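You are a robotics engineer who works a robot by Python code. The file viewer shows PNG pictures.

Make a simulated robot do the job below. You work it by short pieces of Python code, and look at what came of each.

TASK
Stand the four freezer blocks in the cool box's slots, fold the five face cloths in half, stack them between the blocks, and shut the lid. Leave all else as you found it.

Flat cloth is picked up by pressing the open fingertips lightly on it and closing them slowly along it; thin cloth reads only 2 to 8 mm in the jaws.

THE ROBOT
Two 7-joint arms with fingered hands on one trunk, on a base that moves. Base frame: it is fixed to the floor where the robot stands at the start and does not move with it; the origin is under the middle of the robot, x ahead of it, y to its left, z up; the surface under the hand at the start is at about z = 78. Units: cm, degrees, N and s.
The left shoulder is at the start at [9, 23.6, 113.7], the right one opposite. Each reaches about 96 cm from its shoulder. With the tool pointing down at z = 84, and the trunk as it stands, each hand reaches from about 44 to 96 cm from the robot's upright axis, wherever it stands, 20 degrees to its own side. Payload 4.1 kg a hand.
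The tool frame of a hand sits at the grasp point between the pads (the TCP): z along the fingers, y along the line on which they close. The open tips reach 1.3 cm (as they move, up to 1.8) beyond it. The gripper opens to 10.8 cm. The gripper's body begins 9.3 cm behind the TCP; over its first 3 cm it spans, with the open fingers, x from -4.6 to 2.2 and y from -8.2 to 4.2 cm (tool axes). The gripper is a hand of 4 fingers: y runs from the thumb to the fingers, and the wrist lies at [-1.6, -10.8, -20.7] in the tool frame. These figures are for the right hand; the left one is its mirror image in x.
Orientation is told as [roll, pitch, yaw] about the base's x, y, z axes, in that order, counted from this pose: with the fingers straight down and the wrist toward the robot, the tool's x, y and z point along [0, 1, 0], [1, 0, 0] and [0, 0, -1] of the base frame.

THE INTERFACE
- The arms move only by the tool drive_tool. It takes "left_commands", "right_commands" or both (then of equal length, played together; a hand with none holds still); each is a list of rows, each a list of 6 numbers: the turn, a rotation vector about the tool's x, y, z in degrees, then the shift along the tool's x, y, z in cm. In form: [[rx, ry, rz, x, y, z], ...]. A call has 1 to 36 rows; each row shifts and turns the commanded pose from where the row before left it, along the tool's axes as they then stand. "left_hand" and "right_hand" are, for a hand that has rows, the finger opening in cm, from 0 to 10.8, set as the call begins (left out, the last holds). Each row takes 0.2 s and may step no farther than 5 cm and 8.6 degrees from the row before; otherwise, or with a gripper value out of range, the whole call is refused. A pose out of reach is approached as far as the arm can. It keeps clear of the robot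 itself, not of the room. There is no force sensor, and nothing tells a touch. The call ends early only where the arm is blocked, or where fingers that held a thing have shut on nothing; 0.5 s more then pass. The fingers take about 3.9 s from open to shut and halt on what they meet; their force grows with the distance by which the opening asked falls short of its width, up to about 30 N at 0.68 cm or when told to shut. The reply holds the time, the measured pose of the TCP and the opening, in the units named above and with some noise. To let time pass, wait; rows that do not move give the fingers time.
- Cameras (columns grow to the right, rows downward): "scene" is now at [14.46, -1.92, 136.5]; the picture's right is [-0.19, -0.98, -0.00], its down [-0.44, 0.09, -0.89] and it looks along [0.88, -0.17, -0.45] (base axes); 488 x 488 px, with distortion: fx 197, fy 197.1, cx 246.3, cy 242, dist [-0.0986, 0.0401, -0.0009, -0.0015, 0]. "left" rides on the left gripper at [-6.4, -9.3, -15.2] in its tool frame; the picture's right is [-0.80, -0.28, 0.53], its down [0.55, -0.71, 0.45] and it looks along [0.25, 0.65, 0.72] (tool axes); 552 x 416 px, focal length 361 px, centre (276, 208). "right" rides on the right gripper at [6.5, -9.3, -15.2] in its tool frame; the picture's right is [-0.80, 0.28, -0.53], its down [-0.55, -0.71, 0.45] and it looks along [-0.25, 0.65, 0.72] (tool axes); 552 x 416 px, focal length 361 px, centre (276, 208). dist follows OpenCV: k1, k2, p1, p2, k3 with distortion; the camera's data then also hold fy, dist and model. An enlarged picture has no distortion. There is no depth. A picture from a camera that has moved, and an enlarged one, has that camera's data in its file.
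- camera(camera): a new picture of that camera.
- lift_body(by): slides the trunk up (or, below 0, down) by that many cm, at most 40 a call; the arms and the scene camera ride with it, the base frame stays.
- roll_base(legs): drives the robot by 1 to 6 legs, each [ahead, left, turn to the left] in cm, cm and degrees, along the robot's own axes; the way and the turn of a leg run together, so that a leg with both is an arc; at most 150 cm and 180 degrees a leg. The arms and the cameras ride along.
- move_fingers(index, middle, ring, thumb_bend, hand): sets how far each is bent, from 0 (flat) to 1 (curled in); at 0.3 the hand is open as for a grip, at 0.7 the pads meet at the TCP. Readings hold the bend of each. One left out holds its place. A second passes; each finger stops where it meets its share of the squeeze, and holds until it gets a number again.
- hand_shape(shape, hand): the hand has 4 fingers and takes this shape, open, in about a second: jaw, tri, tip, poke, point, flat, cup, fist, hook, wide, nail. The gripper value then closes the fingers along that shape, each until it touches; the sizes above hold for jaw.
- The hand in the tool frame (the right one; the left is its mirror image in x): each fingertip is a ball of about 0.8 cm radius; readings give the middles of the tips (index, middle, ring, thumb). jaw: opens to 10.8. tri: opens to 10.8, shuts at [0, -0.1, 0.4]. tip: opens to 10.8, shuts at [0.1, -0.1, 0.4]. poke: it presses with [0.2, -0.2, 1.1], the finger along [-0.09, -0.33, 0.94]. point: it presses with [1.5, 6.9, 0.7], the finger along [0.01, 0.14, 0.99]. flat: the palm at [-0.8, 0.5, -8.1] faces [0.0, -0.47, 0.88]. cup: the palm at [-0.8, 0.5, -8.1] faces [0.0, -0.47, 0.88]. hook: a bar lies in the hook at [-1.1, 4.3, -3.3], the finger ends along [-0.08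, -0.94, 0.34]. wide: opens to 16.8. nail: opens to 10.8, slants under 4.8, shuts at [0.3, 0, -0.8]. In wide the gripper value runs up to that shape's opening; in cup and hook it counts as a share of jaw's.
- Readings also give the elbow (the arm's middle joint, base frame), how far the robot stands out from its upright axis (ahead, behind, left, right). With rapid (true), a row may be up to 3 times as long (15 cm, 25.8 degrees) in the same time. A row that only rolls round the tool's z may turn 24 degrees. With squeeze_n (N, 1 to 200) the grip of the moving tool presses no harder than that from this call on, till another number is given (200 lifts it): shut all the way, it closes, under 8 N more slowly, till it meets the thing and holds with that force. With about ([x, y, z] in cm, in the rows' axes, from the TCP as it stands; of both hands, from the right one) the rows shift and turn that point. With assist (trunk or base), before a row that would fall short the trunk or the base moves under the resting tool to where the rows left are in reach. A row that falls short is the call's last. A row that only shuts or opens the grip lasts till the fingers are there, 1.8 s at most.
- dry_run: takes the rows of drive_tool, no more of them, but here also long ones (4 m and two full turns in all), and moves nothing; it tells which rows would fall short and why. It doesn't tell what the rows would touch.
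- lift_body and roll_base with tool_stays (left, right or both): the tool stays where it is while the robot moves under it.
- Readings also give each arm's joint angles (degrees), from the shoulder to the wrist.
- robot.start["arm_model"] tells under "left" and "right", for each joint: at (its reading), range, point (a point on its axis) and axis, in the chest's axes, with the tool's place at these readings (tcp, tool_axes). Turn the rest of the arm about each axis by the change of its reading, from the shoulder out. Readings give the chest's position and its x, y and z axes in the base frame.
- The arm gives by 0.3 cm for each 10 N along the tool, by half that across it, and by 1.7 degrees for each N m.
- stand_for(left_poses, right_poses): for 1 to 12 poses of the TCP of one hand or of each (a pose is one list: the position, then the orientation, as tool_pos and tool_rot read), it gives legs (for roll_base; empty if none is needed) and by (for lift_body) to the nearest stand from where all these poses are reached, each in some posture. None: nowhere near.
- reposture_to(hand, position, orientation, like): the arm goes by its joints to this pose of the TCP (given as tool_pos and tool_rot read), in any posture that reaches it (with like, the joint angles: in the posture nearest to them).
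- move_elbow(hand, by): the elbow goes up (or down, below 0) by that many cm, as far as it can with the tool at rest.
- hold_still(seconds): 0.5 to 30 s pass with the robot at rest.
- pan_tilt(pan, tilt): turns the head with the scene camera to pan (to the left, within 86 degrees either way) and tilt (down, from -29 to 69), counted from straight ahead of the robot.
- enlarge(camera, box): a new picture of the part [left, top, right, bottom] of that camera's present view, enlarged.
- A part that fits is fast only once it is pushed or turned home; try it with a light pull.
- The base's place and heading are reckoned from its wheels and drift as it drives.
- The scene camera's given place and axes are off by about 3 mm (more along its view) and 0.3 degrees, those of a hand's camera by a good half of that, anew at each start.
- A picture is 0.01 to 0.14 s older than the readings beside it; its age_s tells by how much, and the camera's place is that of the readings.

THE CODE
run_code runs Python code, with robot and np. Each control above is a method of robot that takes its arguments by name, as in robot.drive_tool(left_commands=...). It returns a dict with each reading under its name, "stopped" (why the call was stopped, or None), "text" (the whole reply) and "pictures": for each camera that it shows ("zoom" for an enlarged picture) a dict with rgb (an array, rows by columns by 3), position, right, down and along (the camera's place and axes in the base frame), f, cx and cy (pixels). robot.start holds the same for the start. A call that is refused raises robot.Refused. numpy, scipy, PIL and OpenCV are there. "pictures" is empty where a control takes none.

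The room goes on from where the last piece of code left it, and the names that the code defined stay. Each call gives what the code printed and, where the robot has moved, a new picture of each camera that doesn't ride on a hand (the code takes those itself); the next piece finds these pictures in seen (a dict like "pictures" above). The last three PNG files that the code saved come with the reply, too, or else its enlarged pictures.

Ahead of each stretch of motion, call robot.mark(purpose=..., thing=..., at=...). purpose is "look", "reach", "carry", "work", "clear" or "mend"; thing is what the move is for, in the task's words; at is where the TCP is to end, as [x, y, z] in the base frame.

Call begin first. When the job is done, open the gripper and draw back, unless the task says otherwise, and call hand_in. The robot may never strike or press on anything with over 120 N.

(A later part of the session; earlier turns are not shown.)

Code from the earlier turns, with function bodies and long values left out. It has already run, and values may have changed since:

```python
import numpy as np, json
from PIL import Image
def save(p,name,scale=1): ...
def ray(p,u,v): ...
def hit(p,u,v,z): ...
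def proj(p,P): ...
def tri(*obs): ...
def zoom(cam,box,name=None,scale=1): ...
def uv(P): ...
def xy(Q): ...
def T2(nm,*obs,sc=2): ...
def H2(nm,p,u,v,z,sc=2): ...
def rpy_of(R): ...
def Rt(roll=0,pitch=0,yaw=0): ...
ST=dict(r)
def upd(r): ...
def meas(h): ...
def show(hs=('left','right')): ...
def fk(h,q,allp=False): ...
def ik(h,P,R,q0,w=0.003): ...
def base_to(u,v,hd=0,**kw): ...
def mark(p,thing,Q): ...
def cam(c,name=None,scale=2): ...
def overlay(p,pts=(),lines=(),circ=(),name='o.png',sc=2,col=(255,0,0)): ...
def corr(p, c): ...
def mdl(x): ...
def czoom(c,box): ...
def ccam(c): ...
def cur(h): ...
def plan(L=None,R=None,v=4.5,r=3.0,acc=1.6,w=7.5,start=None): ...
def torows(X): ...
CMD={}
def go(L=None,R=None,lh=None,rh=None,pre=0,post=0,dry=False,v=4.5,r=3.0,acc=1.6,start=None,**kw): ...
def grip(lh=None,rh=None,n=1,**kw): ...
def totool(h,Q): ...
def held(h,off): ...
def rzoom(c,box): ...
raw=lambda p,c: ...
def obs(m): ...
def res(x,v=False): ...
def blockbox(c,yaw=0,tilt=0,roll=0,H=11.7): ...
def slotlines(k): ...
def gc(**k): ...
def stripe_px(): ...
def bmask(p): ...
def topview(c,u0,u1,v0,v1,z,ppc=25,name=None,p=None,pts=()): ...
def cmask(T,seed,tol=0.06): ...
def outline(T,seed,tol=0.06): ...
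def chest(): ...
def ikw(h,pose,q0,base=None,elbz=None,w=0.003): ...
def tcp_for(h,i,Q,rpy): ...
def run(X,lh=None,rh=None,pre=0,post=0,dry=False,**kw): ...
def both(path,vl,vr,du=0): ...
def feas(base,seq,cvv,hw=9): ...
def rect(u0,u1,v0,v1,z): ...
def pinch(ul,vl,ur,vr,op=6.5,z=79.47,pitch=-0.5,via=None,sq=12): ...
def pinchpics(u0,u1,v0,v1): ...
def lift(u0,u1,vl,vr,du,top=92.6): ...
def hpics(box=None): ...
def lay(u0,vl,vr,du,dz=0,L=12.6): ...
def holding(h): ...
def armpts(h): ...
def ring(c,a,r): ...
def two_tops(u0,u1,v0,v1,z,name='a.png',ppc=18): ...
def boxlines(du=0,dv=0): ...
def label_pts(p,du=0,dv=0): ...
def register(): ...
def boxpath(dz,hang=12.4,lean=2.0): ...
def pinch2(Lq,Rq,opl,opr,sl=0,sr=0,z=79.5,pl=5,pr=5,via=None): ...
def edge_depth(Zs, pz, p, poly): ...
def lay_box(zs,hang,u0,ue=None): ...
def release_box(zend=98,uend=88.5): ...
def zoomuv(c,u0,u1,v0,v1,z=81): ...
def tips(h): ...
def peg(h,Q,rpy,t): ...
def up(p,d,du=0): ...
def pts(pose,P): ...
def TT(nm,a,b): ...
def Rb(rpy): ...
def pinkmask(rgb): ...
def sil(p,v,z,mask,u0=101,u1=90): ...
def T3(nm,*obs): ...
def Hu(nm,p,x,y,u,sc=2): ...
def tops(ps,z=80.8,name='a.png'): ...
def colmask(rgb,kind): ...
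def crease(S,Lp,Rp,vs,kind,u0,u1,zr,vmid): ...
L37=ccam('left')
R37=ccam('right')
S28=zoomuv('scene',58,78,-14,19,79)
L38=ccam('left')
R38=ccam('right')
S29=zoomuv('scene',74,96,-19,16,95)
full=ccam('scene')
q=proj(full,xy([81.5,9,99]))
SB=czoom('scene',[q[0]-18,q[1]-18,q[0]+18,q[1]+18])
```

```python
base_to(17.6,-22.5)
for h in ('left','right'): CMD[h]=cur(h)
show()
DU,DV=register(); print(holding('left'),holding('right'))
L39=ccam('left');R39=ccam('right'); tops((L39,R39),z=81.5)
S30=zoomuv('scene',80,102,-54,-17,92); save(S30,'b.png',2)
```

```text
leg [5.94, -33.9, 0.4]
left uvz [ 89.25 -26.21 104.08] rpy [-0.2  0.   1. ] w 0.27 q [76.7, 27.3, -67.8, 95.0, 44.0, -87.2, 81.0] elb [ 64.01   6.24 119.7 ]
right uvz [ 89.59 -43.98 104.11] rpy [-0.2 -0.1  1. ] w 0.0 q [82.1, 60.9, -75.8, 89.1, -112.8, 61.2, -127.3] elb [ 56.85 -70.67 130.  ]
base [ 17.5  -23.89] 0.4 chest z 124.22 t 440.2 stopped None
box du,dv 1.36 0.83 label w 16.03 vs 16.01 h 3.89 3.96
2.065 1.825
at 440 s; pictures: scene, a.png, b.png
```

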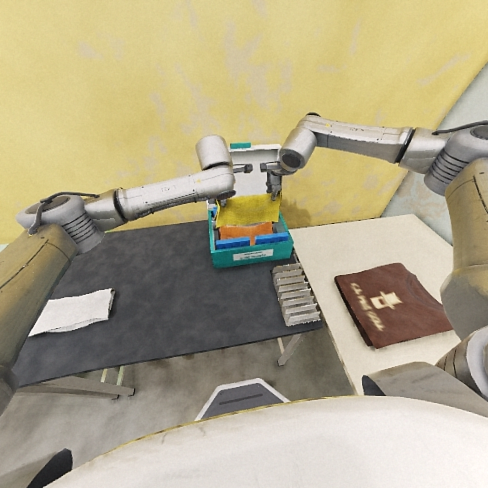

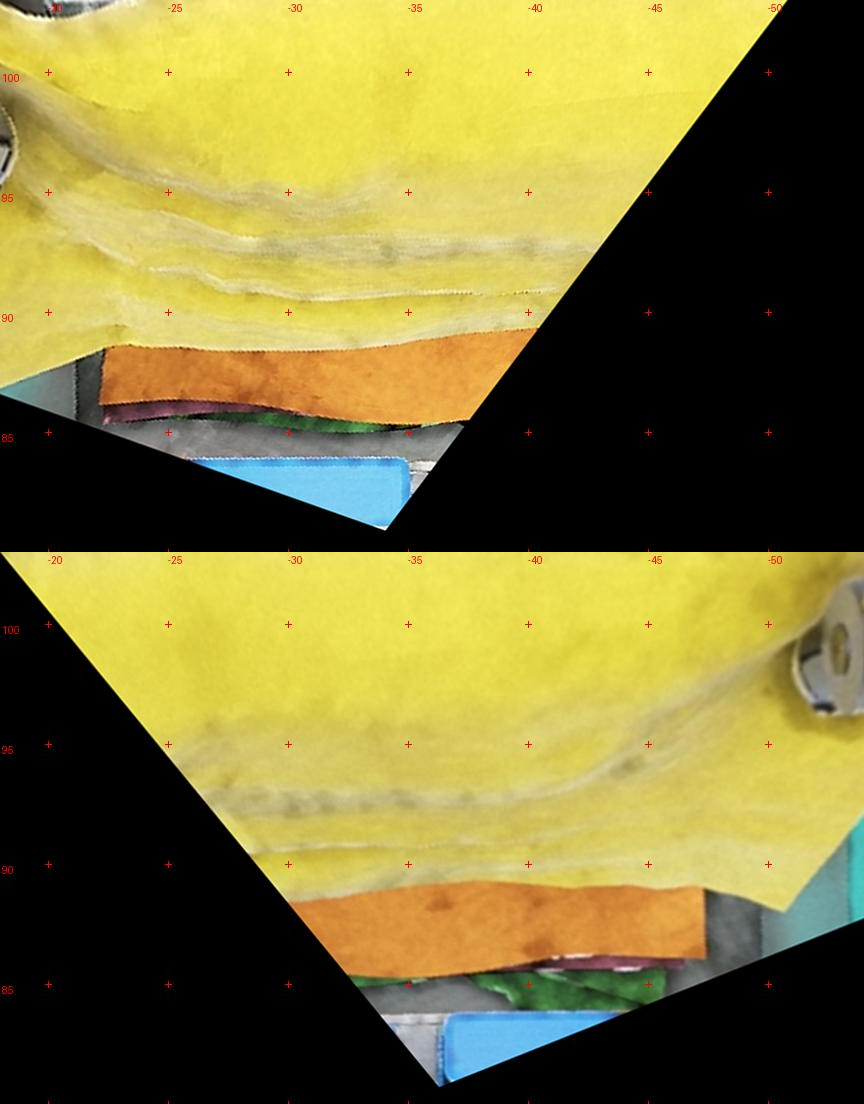

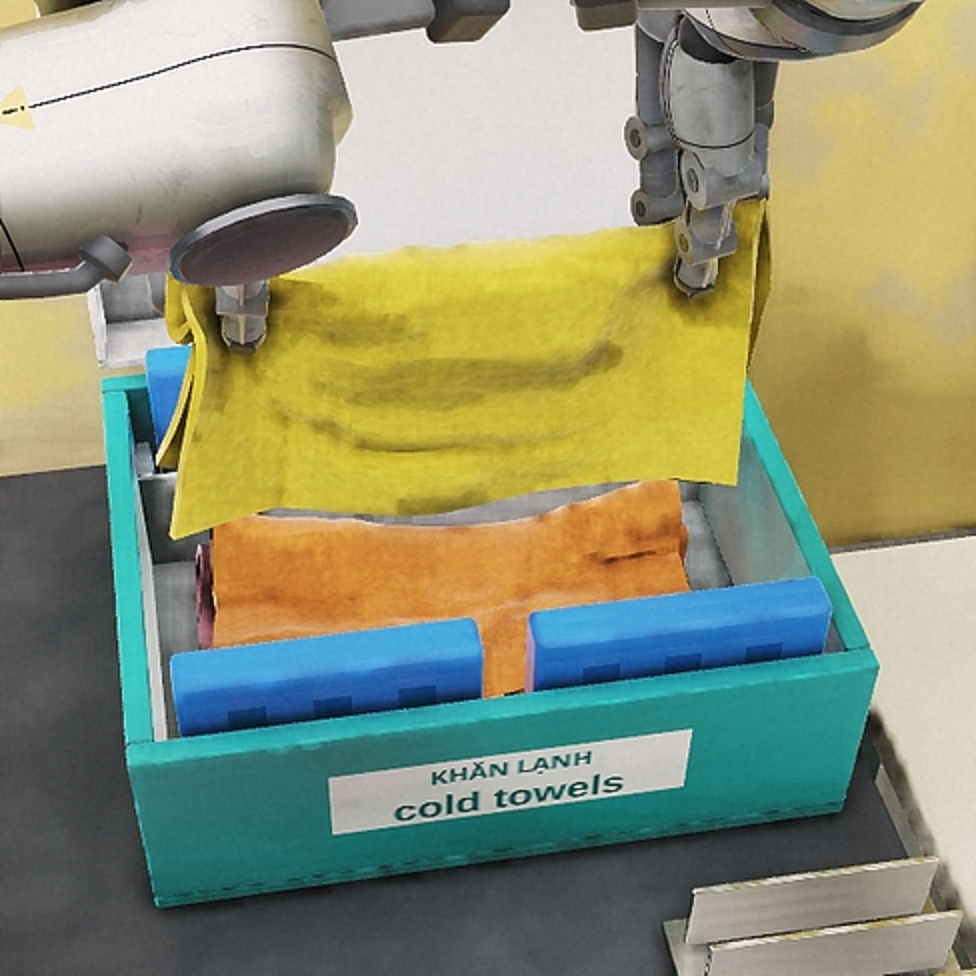

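```python
vl,vr=-26.4,-44.2
Lw=[(89.9,98,0),(89.9,92,0),(89.9,89.6,0),(91.0,87.8,-1),(92.8,86.2,-4),(94.3,85.1,-7)]
Rw=[(89.3,98,0),(89.0,92.5,0),(89.0,90.4,0),(90.4,88.5,-1),(92.9,86.6,-4),(95.1,85.3,-7)]
gc(L=[[u,vl,z,0,p,0] for u,z,p in Lw],R=[[u,vr,z,0,p,0] for u,z,p in Rw],v=[2.2,2.0,1.1,1.0,1.0,0.8],r=[2,2,0.8,1,1],acc=0.5)
print(cur('left'),cur('right'),holding('left'),holding('right'))
L40=ccam('left');R40=ccam('right'); Image.fromarray(np.hstack([L40['rgb'],R40['rgb']])).resize((1656,624),Image.LANCZOS).save('a.png')
S31=zoomuv('scene',80,102,-54,-20,84); save(S31,'c.png',2)
```

```text
["left joints allow a turn about the tool's z of: [50.0, -40.0]", "right joints allow a turn about the tool's z of: [110.0, -20.0]"]
[ 94.32 -26.4   85.07   0.    -7.    -0.1 ] [ 95.14 -44.2   85.31  -0.1   -7.1    0.1 ] 2.085 1.815
at 445 s; pictures: scene, a.png, c.png
```

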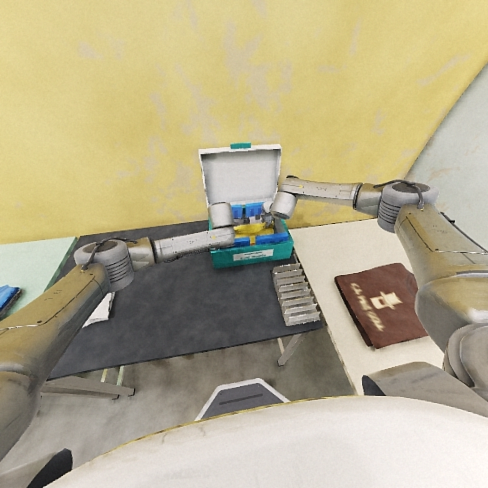

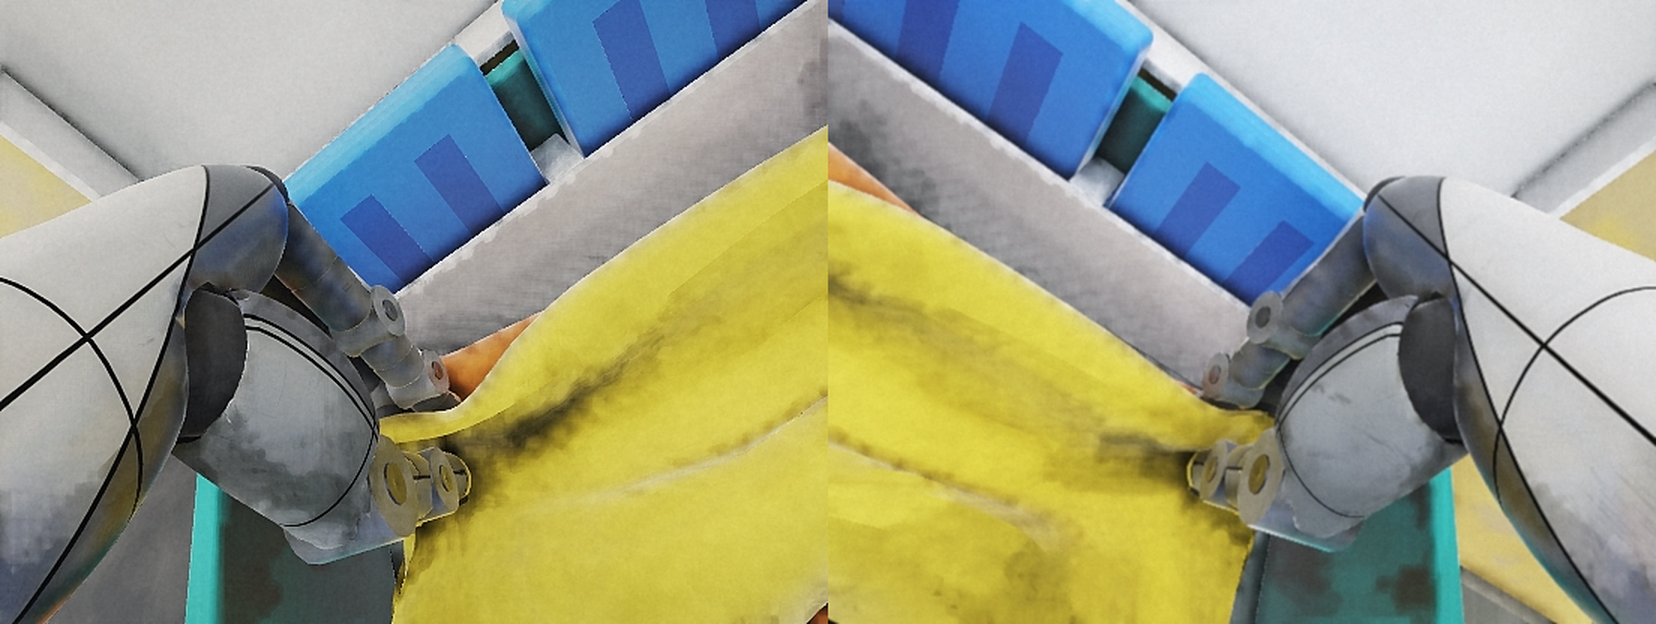

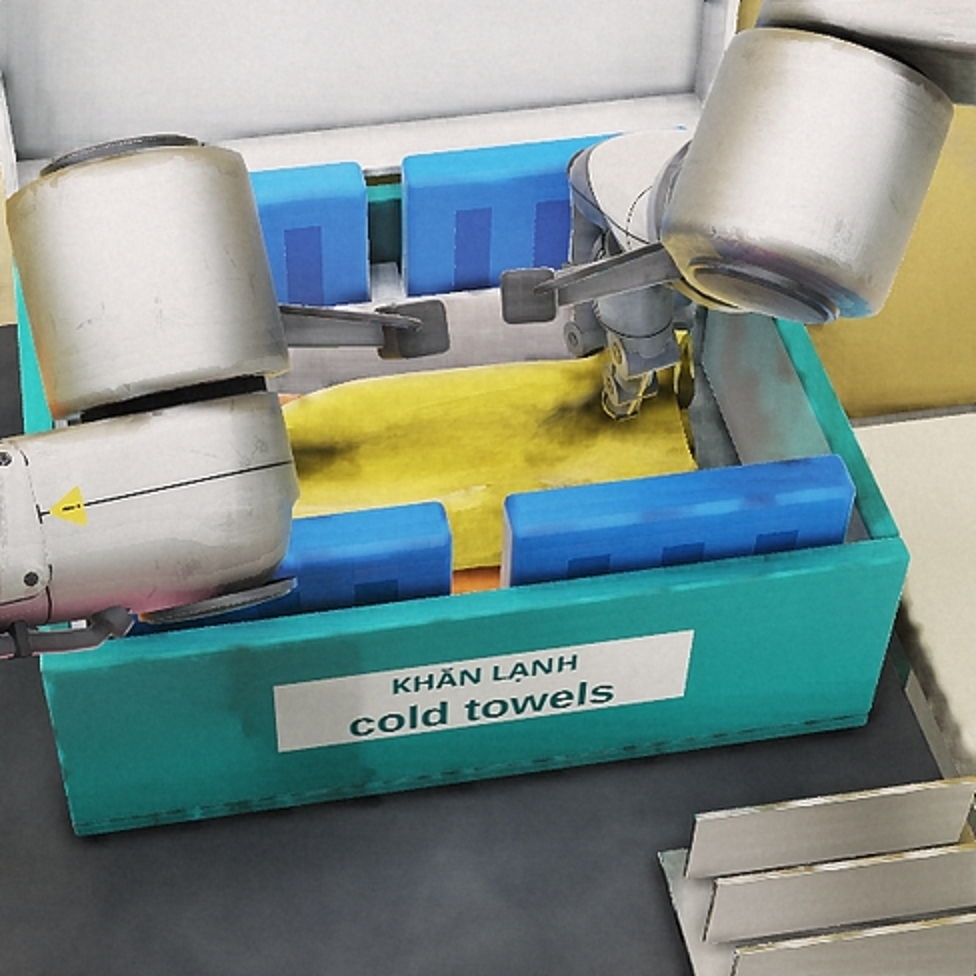

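```python
mark('clear','yellow face cloth',[89.5,-35.3,97.5])
X={h:np.array([CMD[h]+np.r_[0.2*t,0,0,0,0,0] for t in np.linspace(0,1,4)]) for h in ('left','right')}
run(X,lh=3.0,rh=3.0,post=4)
print(ST['left_width'],ST['right_width'])
gc(**both([(95.5,87.3,-7),(95.6,90,-7),(94.5,93,-3),(89.5,97.5,0)],vl,vr),v=[1.0,1.5,2.5,3],r=1.5)
L41=ccam('left');R41=ccam('right'); tops((L41,R41),z=82)
S32=zoomuv('scene',80,102,-54,-20,84); save(S32,'c.png',2)
crease(S32,L41,R41,(-24,-27,-31,-36,-41,-44.5,-46.5),'yellow',101,90,(82,89),-34)
```

```text
["left joints allow a turn about the tool's z of: [50.0, -40.0]", "right joints allow a turn about the tool's z of: [100.0, -20.0]"]
3.11 3.17
["left joints allow a turn about the tool's z of: [120.0, -30.0]", "right joints allow a turn about the tool's z of: [140.0, -20.0]"]
-24 z 86.2 u 97.05 97.0
-27 z 85.4 u 97.05 97.05
-31 z 85.0 u 96.6 96.55
-36 z 84.6 u 96.85 96.8
-41 z 85.6 u 96.65 96.65
-44.5 z 86.2 u 96.8 96.8
-46.5 z 86.6 u 96.7 96.7
at 450 s; pictures: scene, a.png, c.png
```

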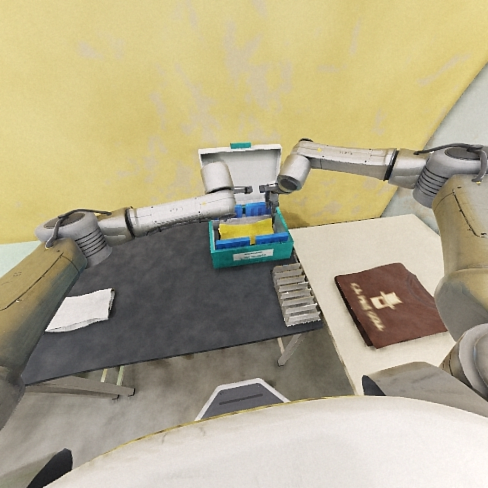

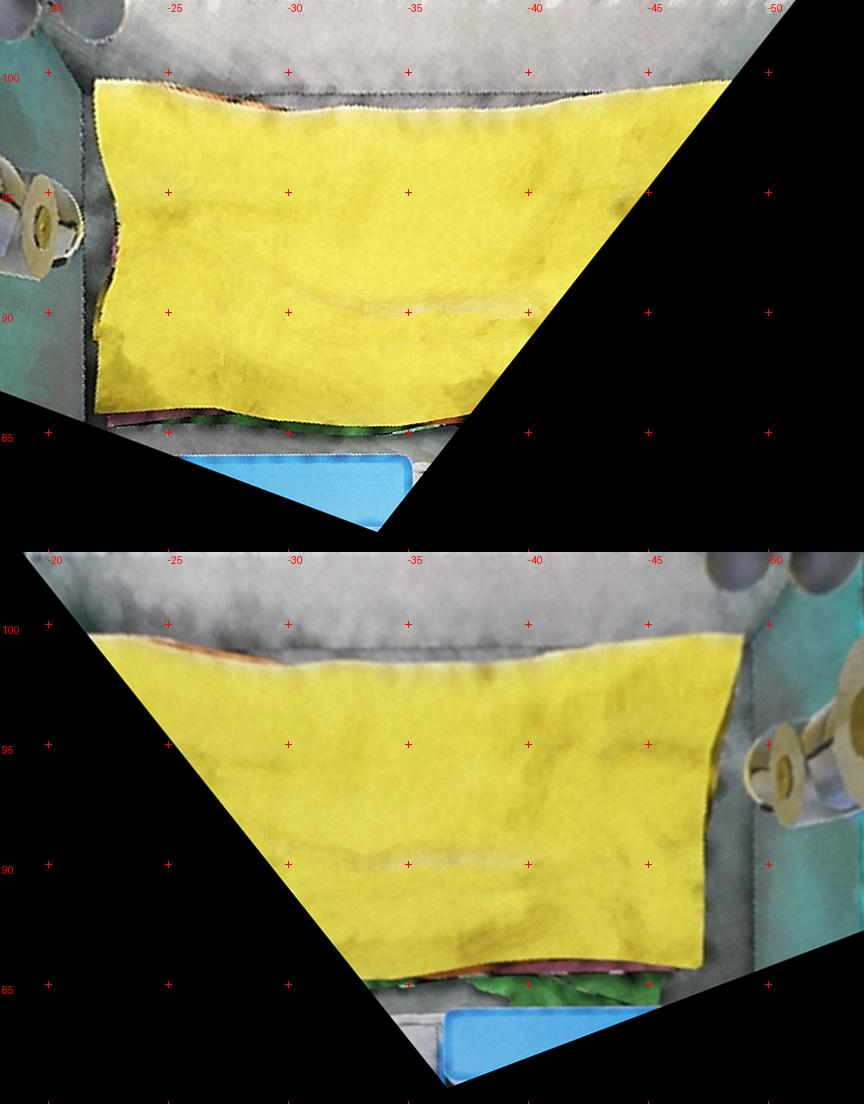

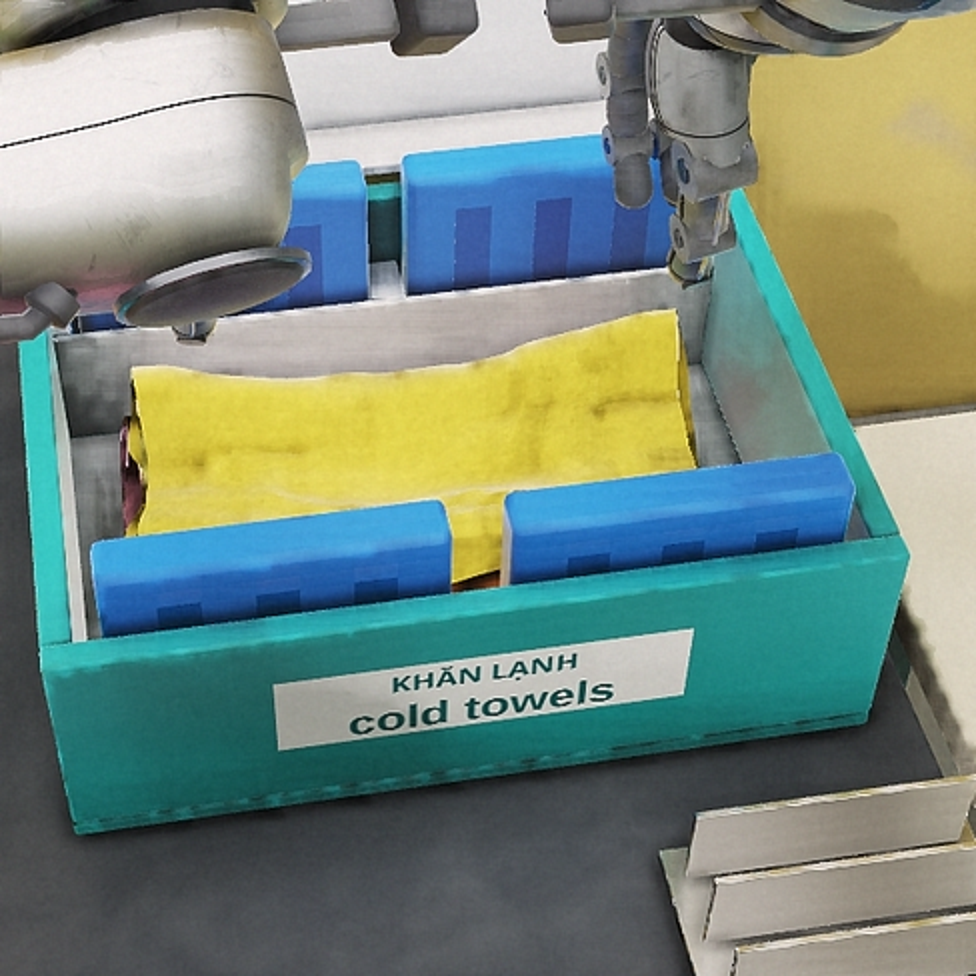

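```python
save(zoomuv('right',83,99,-50,-41,82.5),'a.png',2); save(zoomuv('left',83,99,-30,-21,82.5),'b.png',2)
full=ccam('scene'); q=proj(full,xy([93,-24,84])); a=czoom('scene',[q[0]-10,q[1]-10,q[0]+10,q[1]+10])
q=proj(full,xy([94,-47,84])); b=czoom('scene',[q[0]-10,q[1]-10,q[0]+10,q[1]+10])
Image.fromarray(np.hstack([a['rgb'],b['rgb']])).resize((1464,732),Image.LANCZOS).save('c.png')
```

```text
at 450 s; pictures: a.png, b.png, c.png
```

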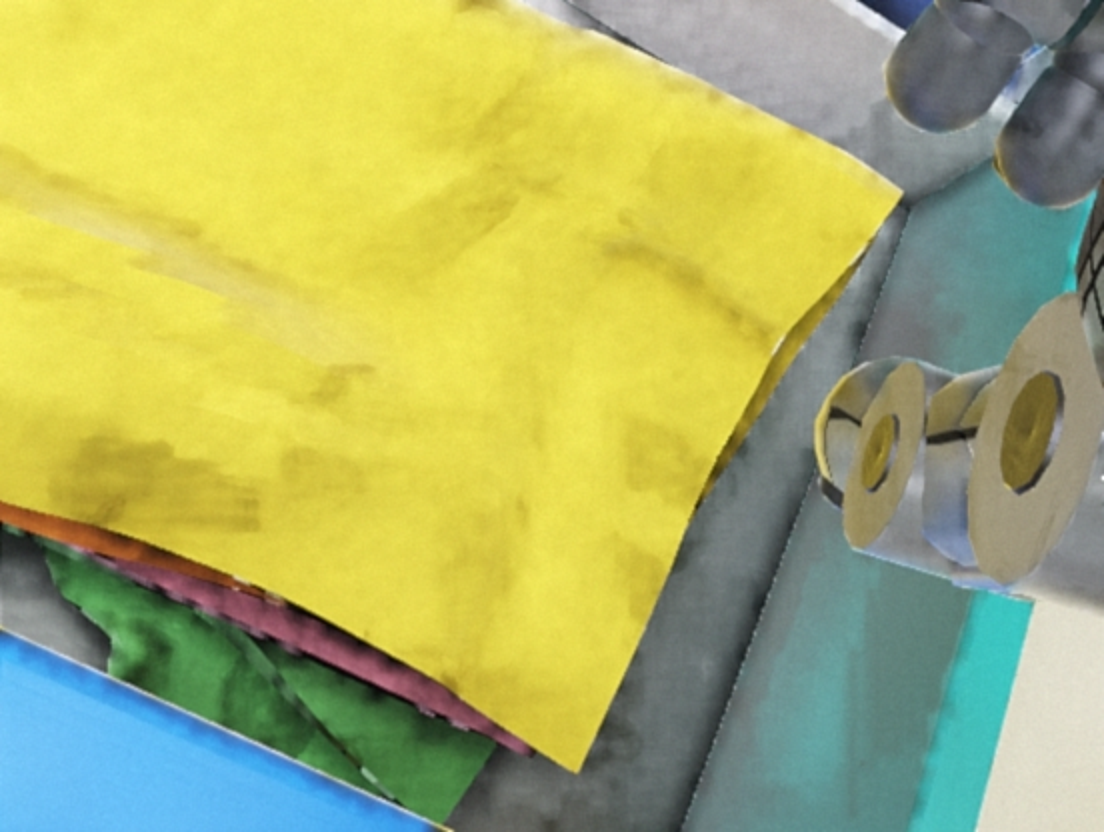

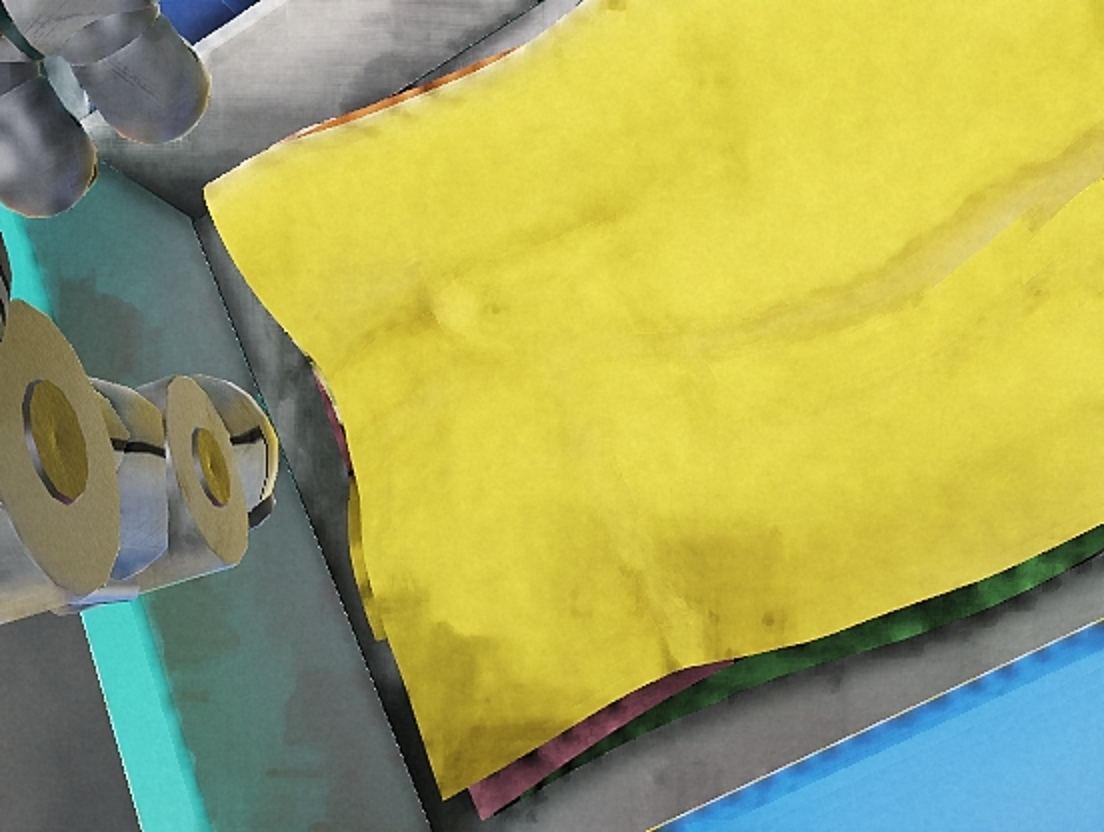

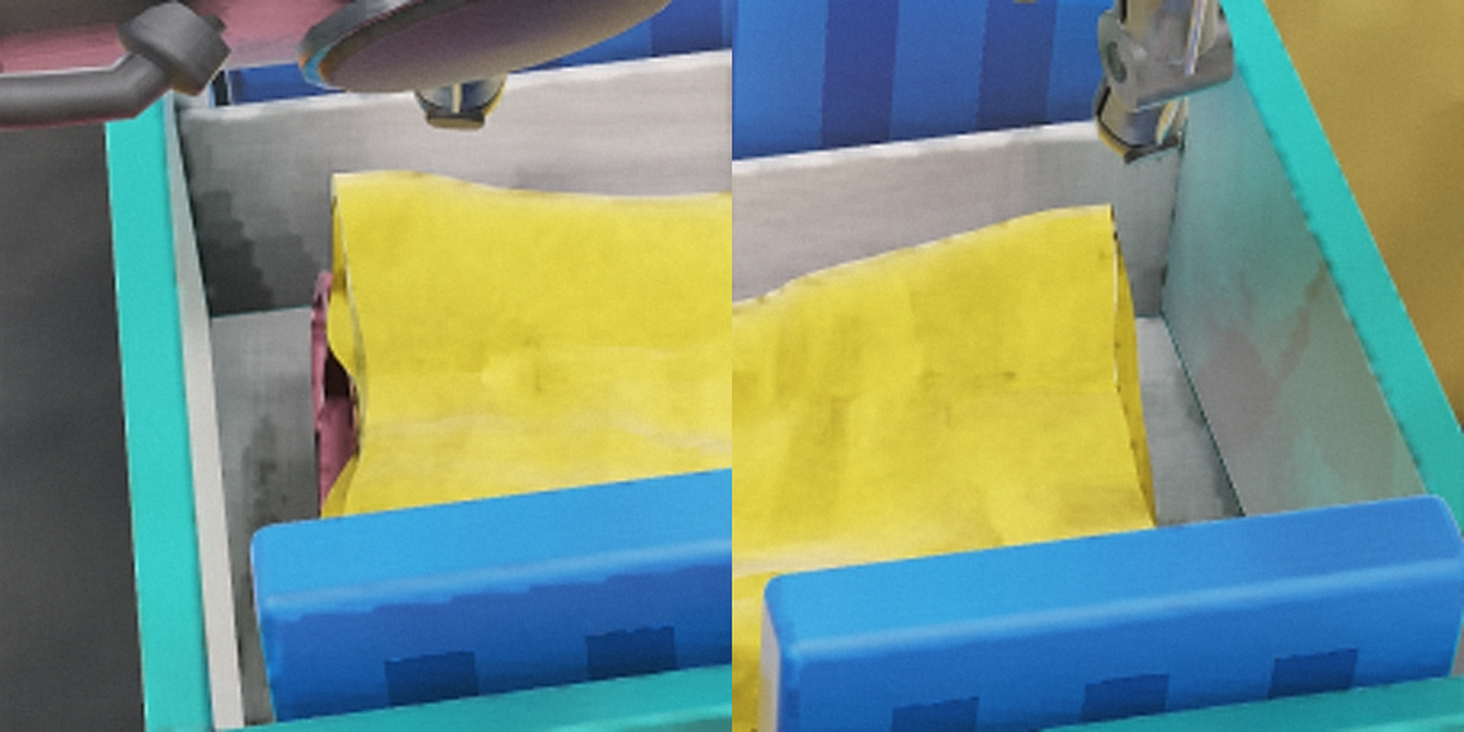

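```python
mark('reach','white face cloth',[74,30.4,79.5])
base_to(12,38.5)
for h in ('left','right'): CMD[h]=cur(h)
show()
S33=zoomuv('scene',59,79,14,47,79); save(S33,'b.png',2)
topview('scene',58,81,13,48,78.6,ppc=24,name='a.png',p=S33)
```

```text
leg [-5.29, 62.4, -0.4]
left uvz [84.38 34.5  97.5 ] rpy [ 0.3  0.1 -1.3] w 3.11 q [72.2, 25.4, -71.6, 91.9, 38.9, -82.1, 81.2] elb [ 58.9  67.5 116.1]
right uvz [84.04 16.65 97.42] rpy [-0.  -0.1 -1.2] w 3.17 q [77.3, 58.6, -77.9, 88.4, -118.7, 57.1, -122.8] elb [ 51.32  -8.66 126.8 ]
base [12.67 38.99] -0.6 chest z 124.2 t 453.4 stopped None
at 453 s; pictures: scene, b.png, a.png
```

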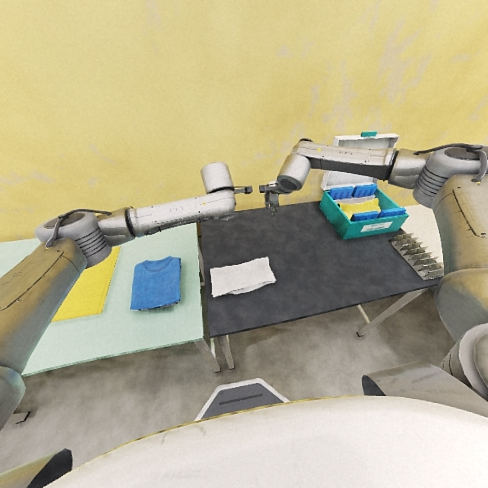

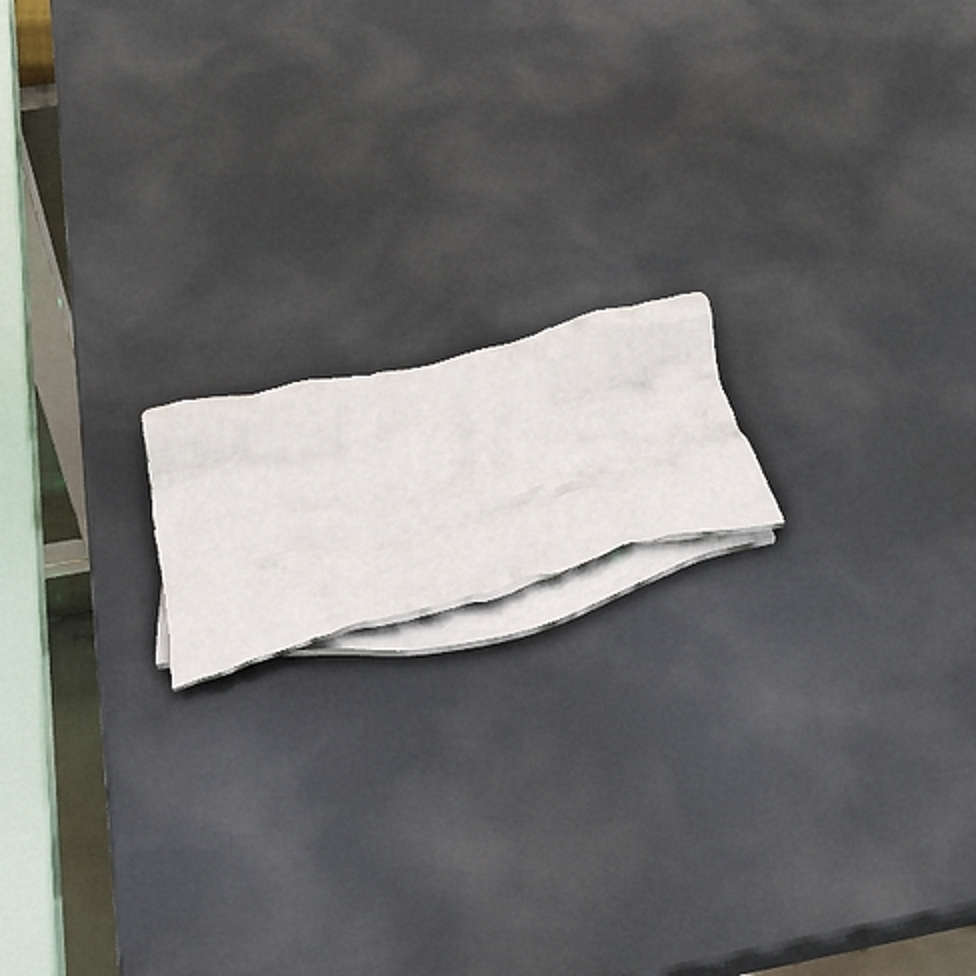

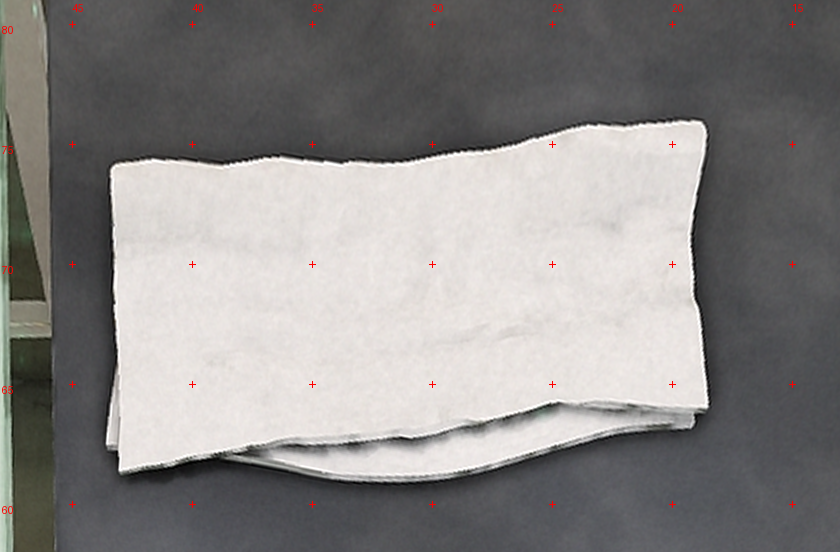

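```python
show()
pinch2((72.8,39.9),(74.25,22.1),3.9,3.9,sl=-0.6,sr=-0.6,pl=4.6,pr=4.6,via=dict(L=[[74.5,38.9,88,0,3,0]],R=[[75.6,21.1,88,0,3,0]]))
L42=ccam('left');R42=ccam('right'); Image.fromarray(np.hstack([L42['rgb'],R42['rgb']])).resize((1656,624),Image.LANCZOS).save('a.png')
S34=zoomuv('scene',59,79,14,47,79); save(S34,'b.png',2)
```

```text
left uvz [84.38 34.5  97.5 ] rpy [ 0.3  0.1 -1.3] w 3.11 q [72.2, 25.4, -71.6, 91.9, 38.9, -82.1, 81.2] elb [ 58.9  67.5 116.1]
right uvz [84.04 16.65 97.42] rpy [-0.  -0.1 -1.2] w 3.17 q [77.3, 58.6, -77.9, 88.4, -118.7, 57.1, -122.8] elb [ 51.32  -8.66 126.8 ]
base [12.67 38.99] -0.6 chest z 124.2 t 453.4 stopped None
["left joints allow a turn about the tool's z of: [70.0, -40.0]", "right joints allow a turn about the tool's z of: [340.0, -30.0]"]
left [72.81 40.06 79.6   0.1   4.4  -0.1 ] 3.8
right [74.25 22.25 79.58 -0.    4.4   0.  ] 4.05
["left joints allow a turn about the tool's z of: [70.0, -40.0]", "right joints allow a turn about the tool's z of: [340.0, -30.0]"]
left [72.21 40.04 79.68  0.    4.3  -0.1 ] 0.0 [[-0.95, 0.16, 0.42], [0.94, 0.52, 0.56], [2.7, -0.01, 0.04], [0.04, -1.59, 0.4]] 1.93
right [73.64 22.22 79.66  0.    4.5   0.1 ] 0.0 [[0.84, 0.34, 0.31], [-0.97, 0.27, 0.63], [-2.8, 0.12, -0.02], [0.08, -1.69, 0.27]] 2.0
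at 459 s; pictures: scene, a.png, b.png
```

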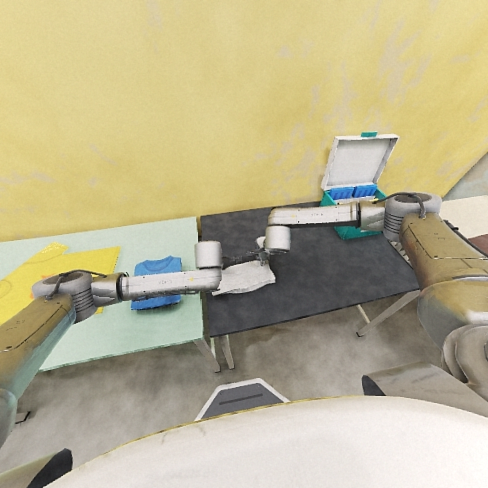

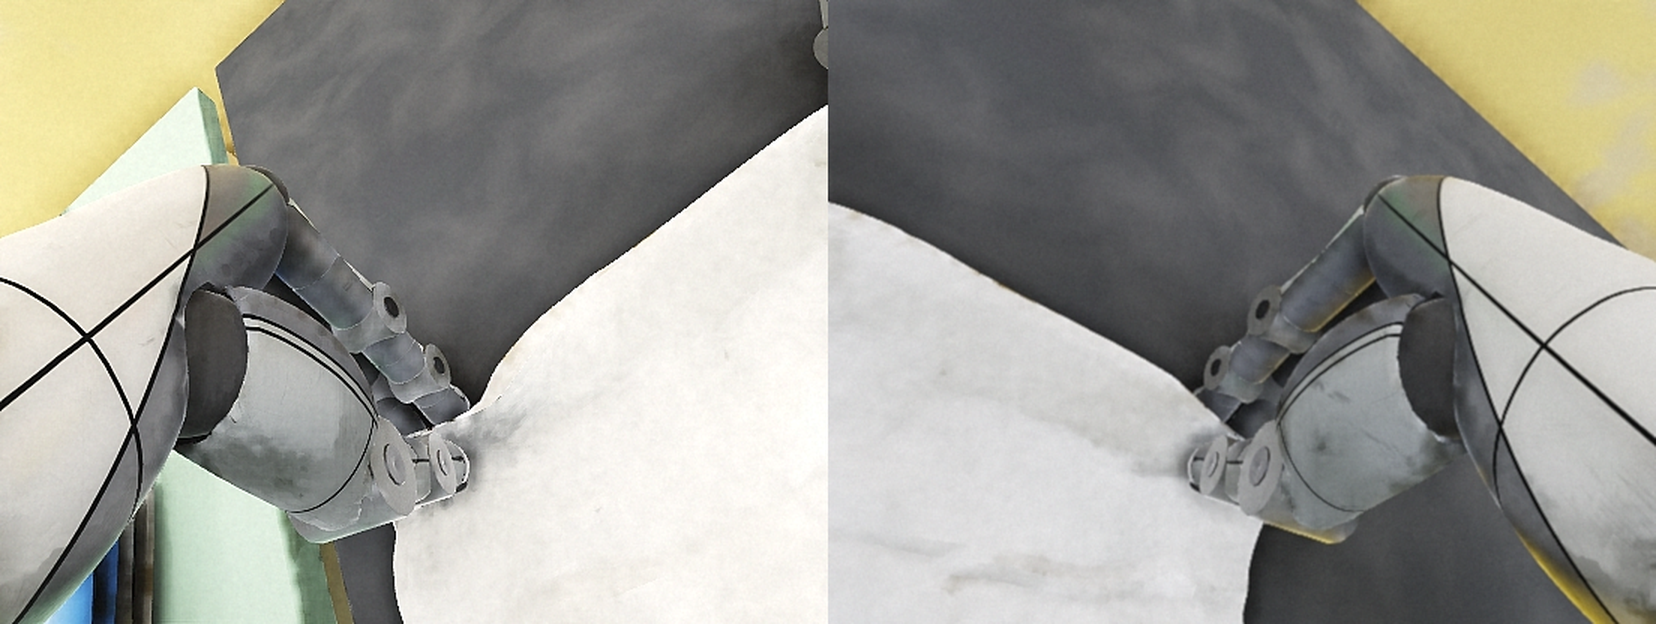

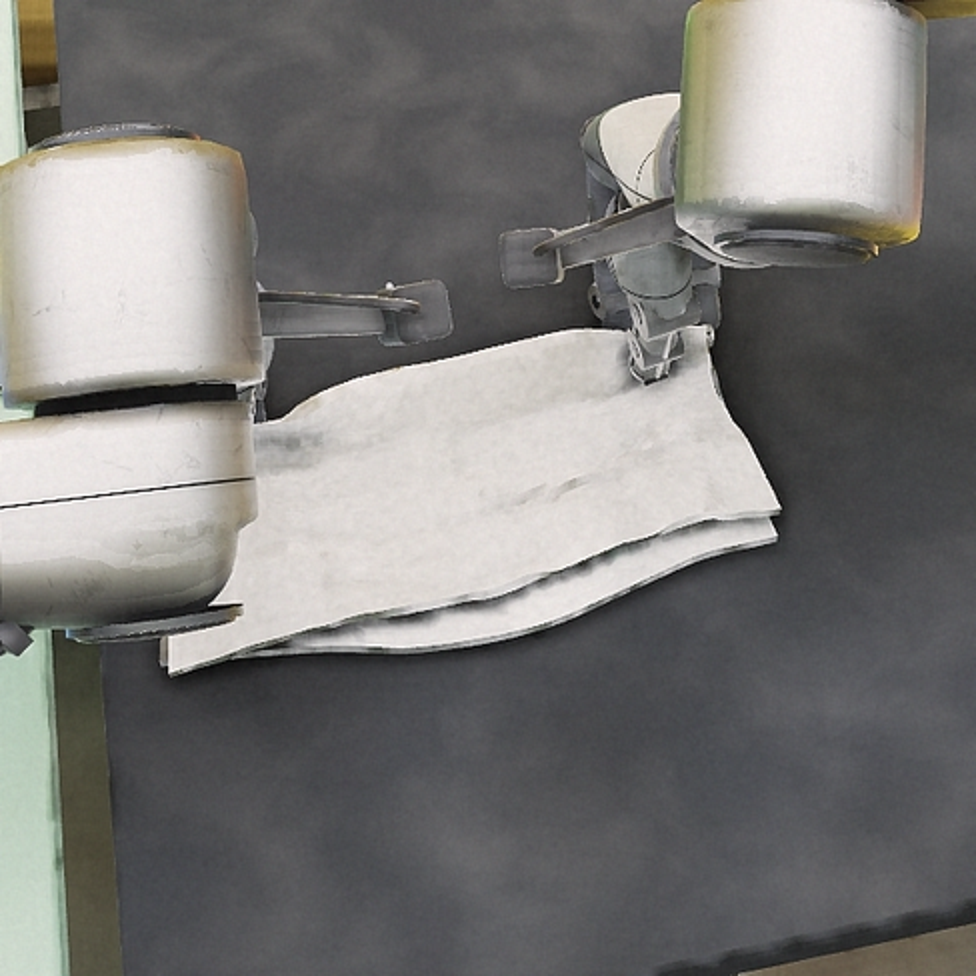

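```python
mark('carry','white face cloth',[95.5,-35.3,86.5])
gc(L=[[71.7,39.9,84,0,2,0],[70.5,39.9,91,0,0,0],[76,38.3,99.5,0,0,0],[84.2,35.6,105,0,0,0]],R=[[73.0,22.1,84,0,2,0],[71.4,22.1,91,0,0,0],[76.3,20.5,99.5,0,0,0],[84.2,17.8,105,0,0,0]],v=[1.4,1.8,2.3,2.3],r=3,acc=0.5,post=2)
print(holding('left'),holding('right')); show()
L43=ccam('left');R43=ccam('right'); Image.fromarray(np.hstack([L43['rgb'],R43['rgb']])).resize((1656,624),Image.LANCZOS).save('a.png')
S35=zoomuv('scene',74,96,9,44,95); save(S35,'b.png',2)
```

```text
["left joints allow a turn about the tool's z of: [130.0, -30.0]", "right joints allow a turn about the tool's z of: [140.0, -20.0]"]
1.92 1.83
left uvz [ 84.19  35.76 104.97] rpy [ 0.  -0.2 -0.1] w 0.0 q [76.3, 28.2, -66.1, 96.1, 44.0, -88.6, 79.9] elb [ 59.46  68.46 119.6 ]
right uvz [ 84.21  17.93 105.06] rpy [-0.1 -0.1  0. ] w 0.0 q [82.3, 60.1, -74.3, 88.8, -112.7, 63.0, -127.7] elb [ 51.18  -8.49 130.  ]
base [12.66 38.99] -0.6 chest z 124.14 t 464.1 stopped None
at 465 s; pictures: scene, a.png, b.png
```

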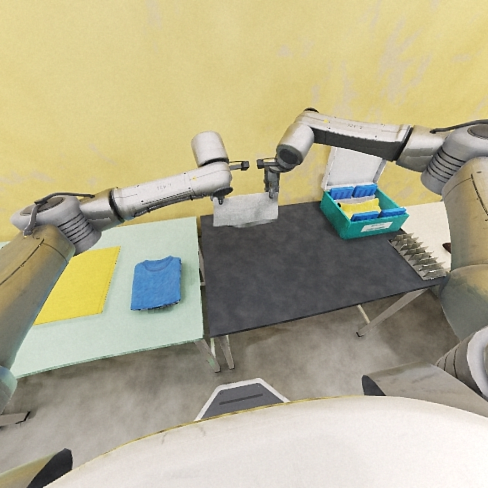

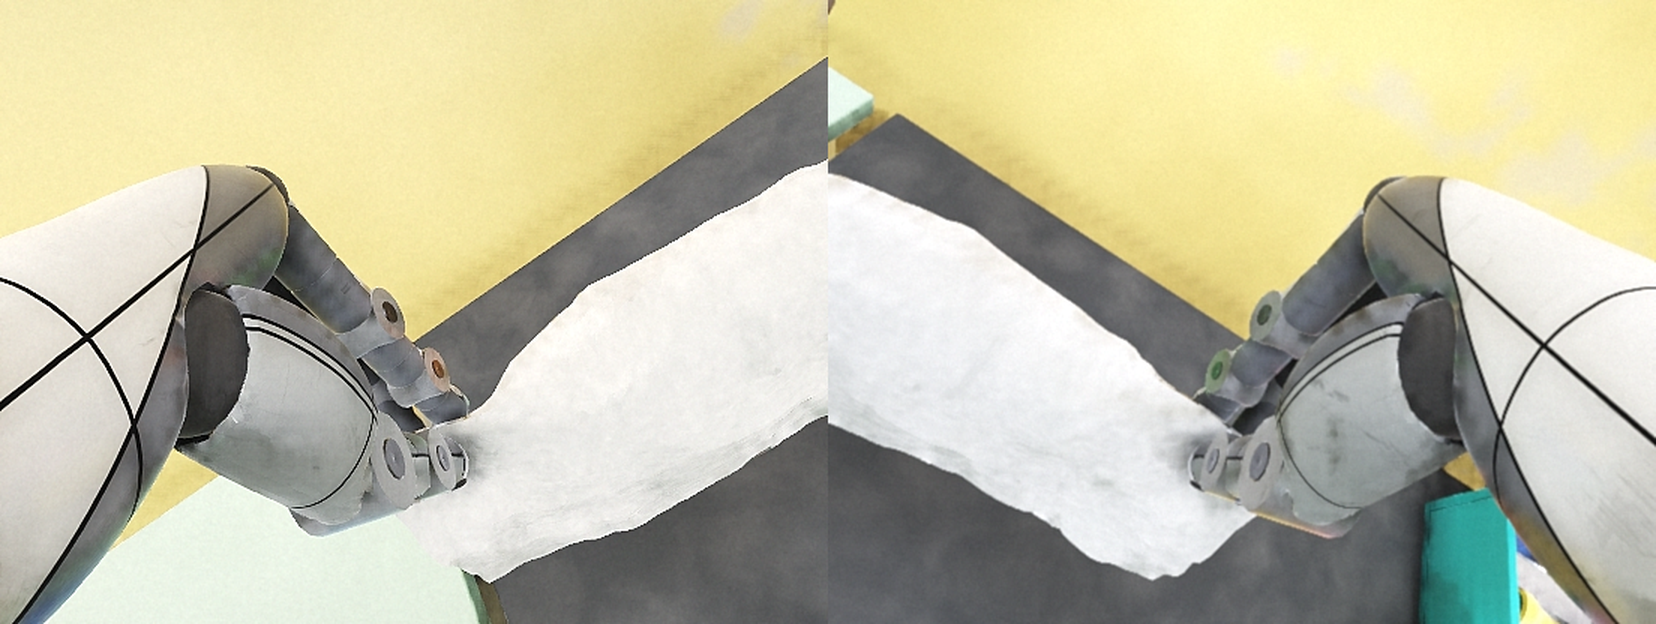

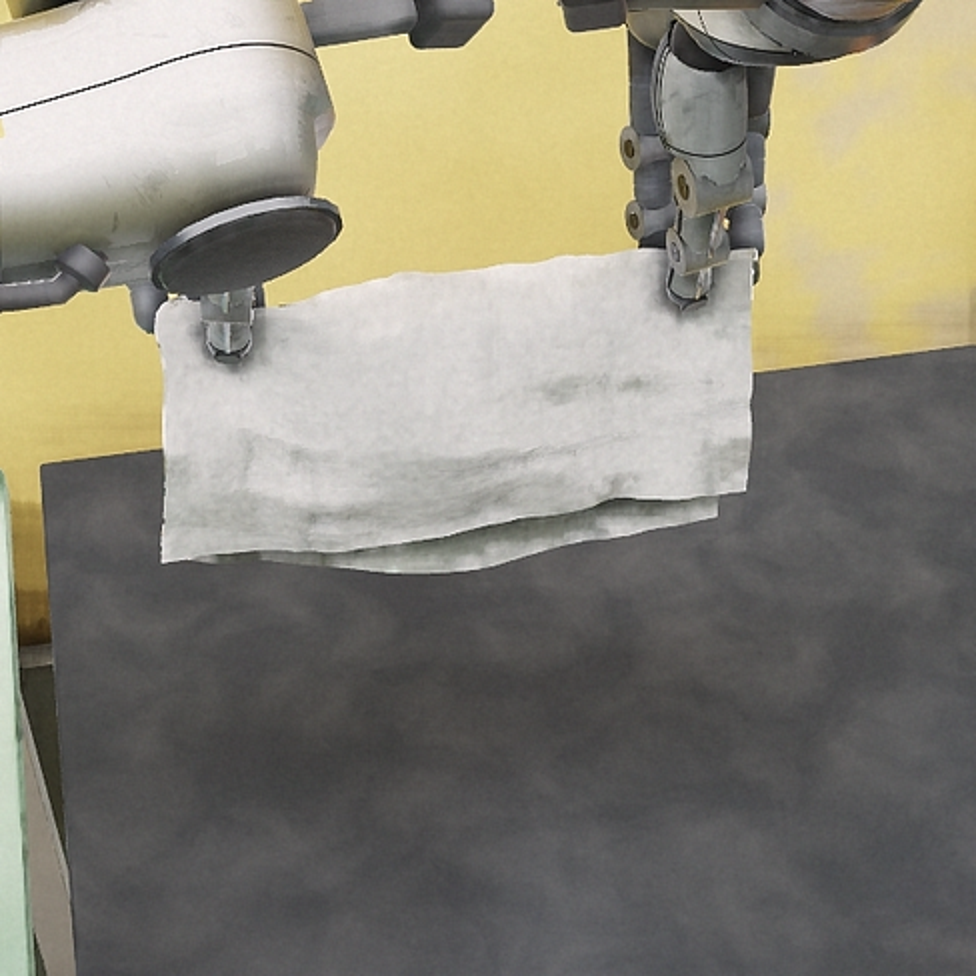

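```python
T3('top L',(L43,488,582,1.5),(S35,162,562,2))
T3('top R',(R43,1153-828,580,1.5),(S35,746,491,2))
T3('top mid',(L43,750,460,1.5),(S35,450,530,2))
for u in (81,82,83): Hu('bot R',S35,717,516,u); Hu('bot mid',S35,430,573,u)
base_to(17.6,-22.8)
for h in ('left','right'): CMD[h]=cur(h)
show()
DU,DV=register(); print(holding('left'),holding('right'))
L44=ccam('left');R44=ccam('right'); tops((L44,R44),z=82)
S36=zoomuv('scene',80,102,-54,-17,92); save(S36,'b.png',2)
```

```text
top L [81.35 39.57 94.94] [0.02, 0.02]
top R [80.98 14.89 95.16] [0.03, 0.03]
top mid [80.96 27.48 95.04] [0.19, 0.19]
bot R [81.   16.05 93.9 ]
bot mid [81.   28.53 92.73]
bot R [82.   15.65 92.97]
bot mid [82.   28.37 91.77]
bot R [83.   15.26 92.04]
bot mid [83.   28.2  90.82]
leg [5.27, -61.76, 0.6]
left uvz [ 88.83 -25.29 104.97] rpy [ 0.  -0.2 -0.1] w 0.0 q [76.3, 28.2, -66.1, 96.1, 44.0, -88.6, 79.9] elb [ 64.12   7.41 119.6 ]
right uvz [ 88.82 -43.12 105.02] rpy [-0.2 -0.1  0. ] w 0.0 q [82.3, 60.1, -74.3, 88.9, -112.7, 63.0, -127.6] elb [ 55.89 -69.67 130.  ]
base [ 17.11 -22.23] -0.7 chest z 124.14 t 468.8 stopped None
box du,dv 1.86 1.46 label w 16.01 vs 16.01 h 3.89 3.96
1.92 1.79
at 469 s; pictures: scene, a.png, b.png
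```

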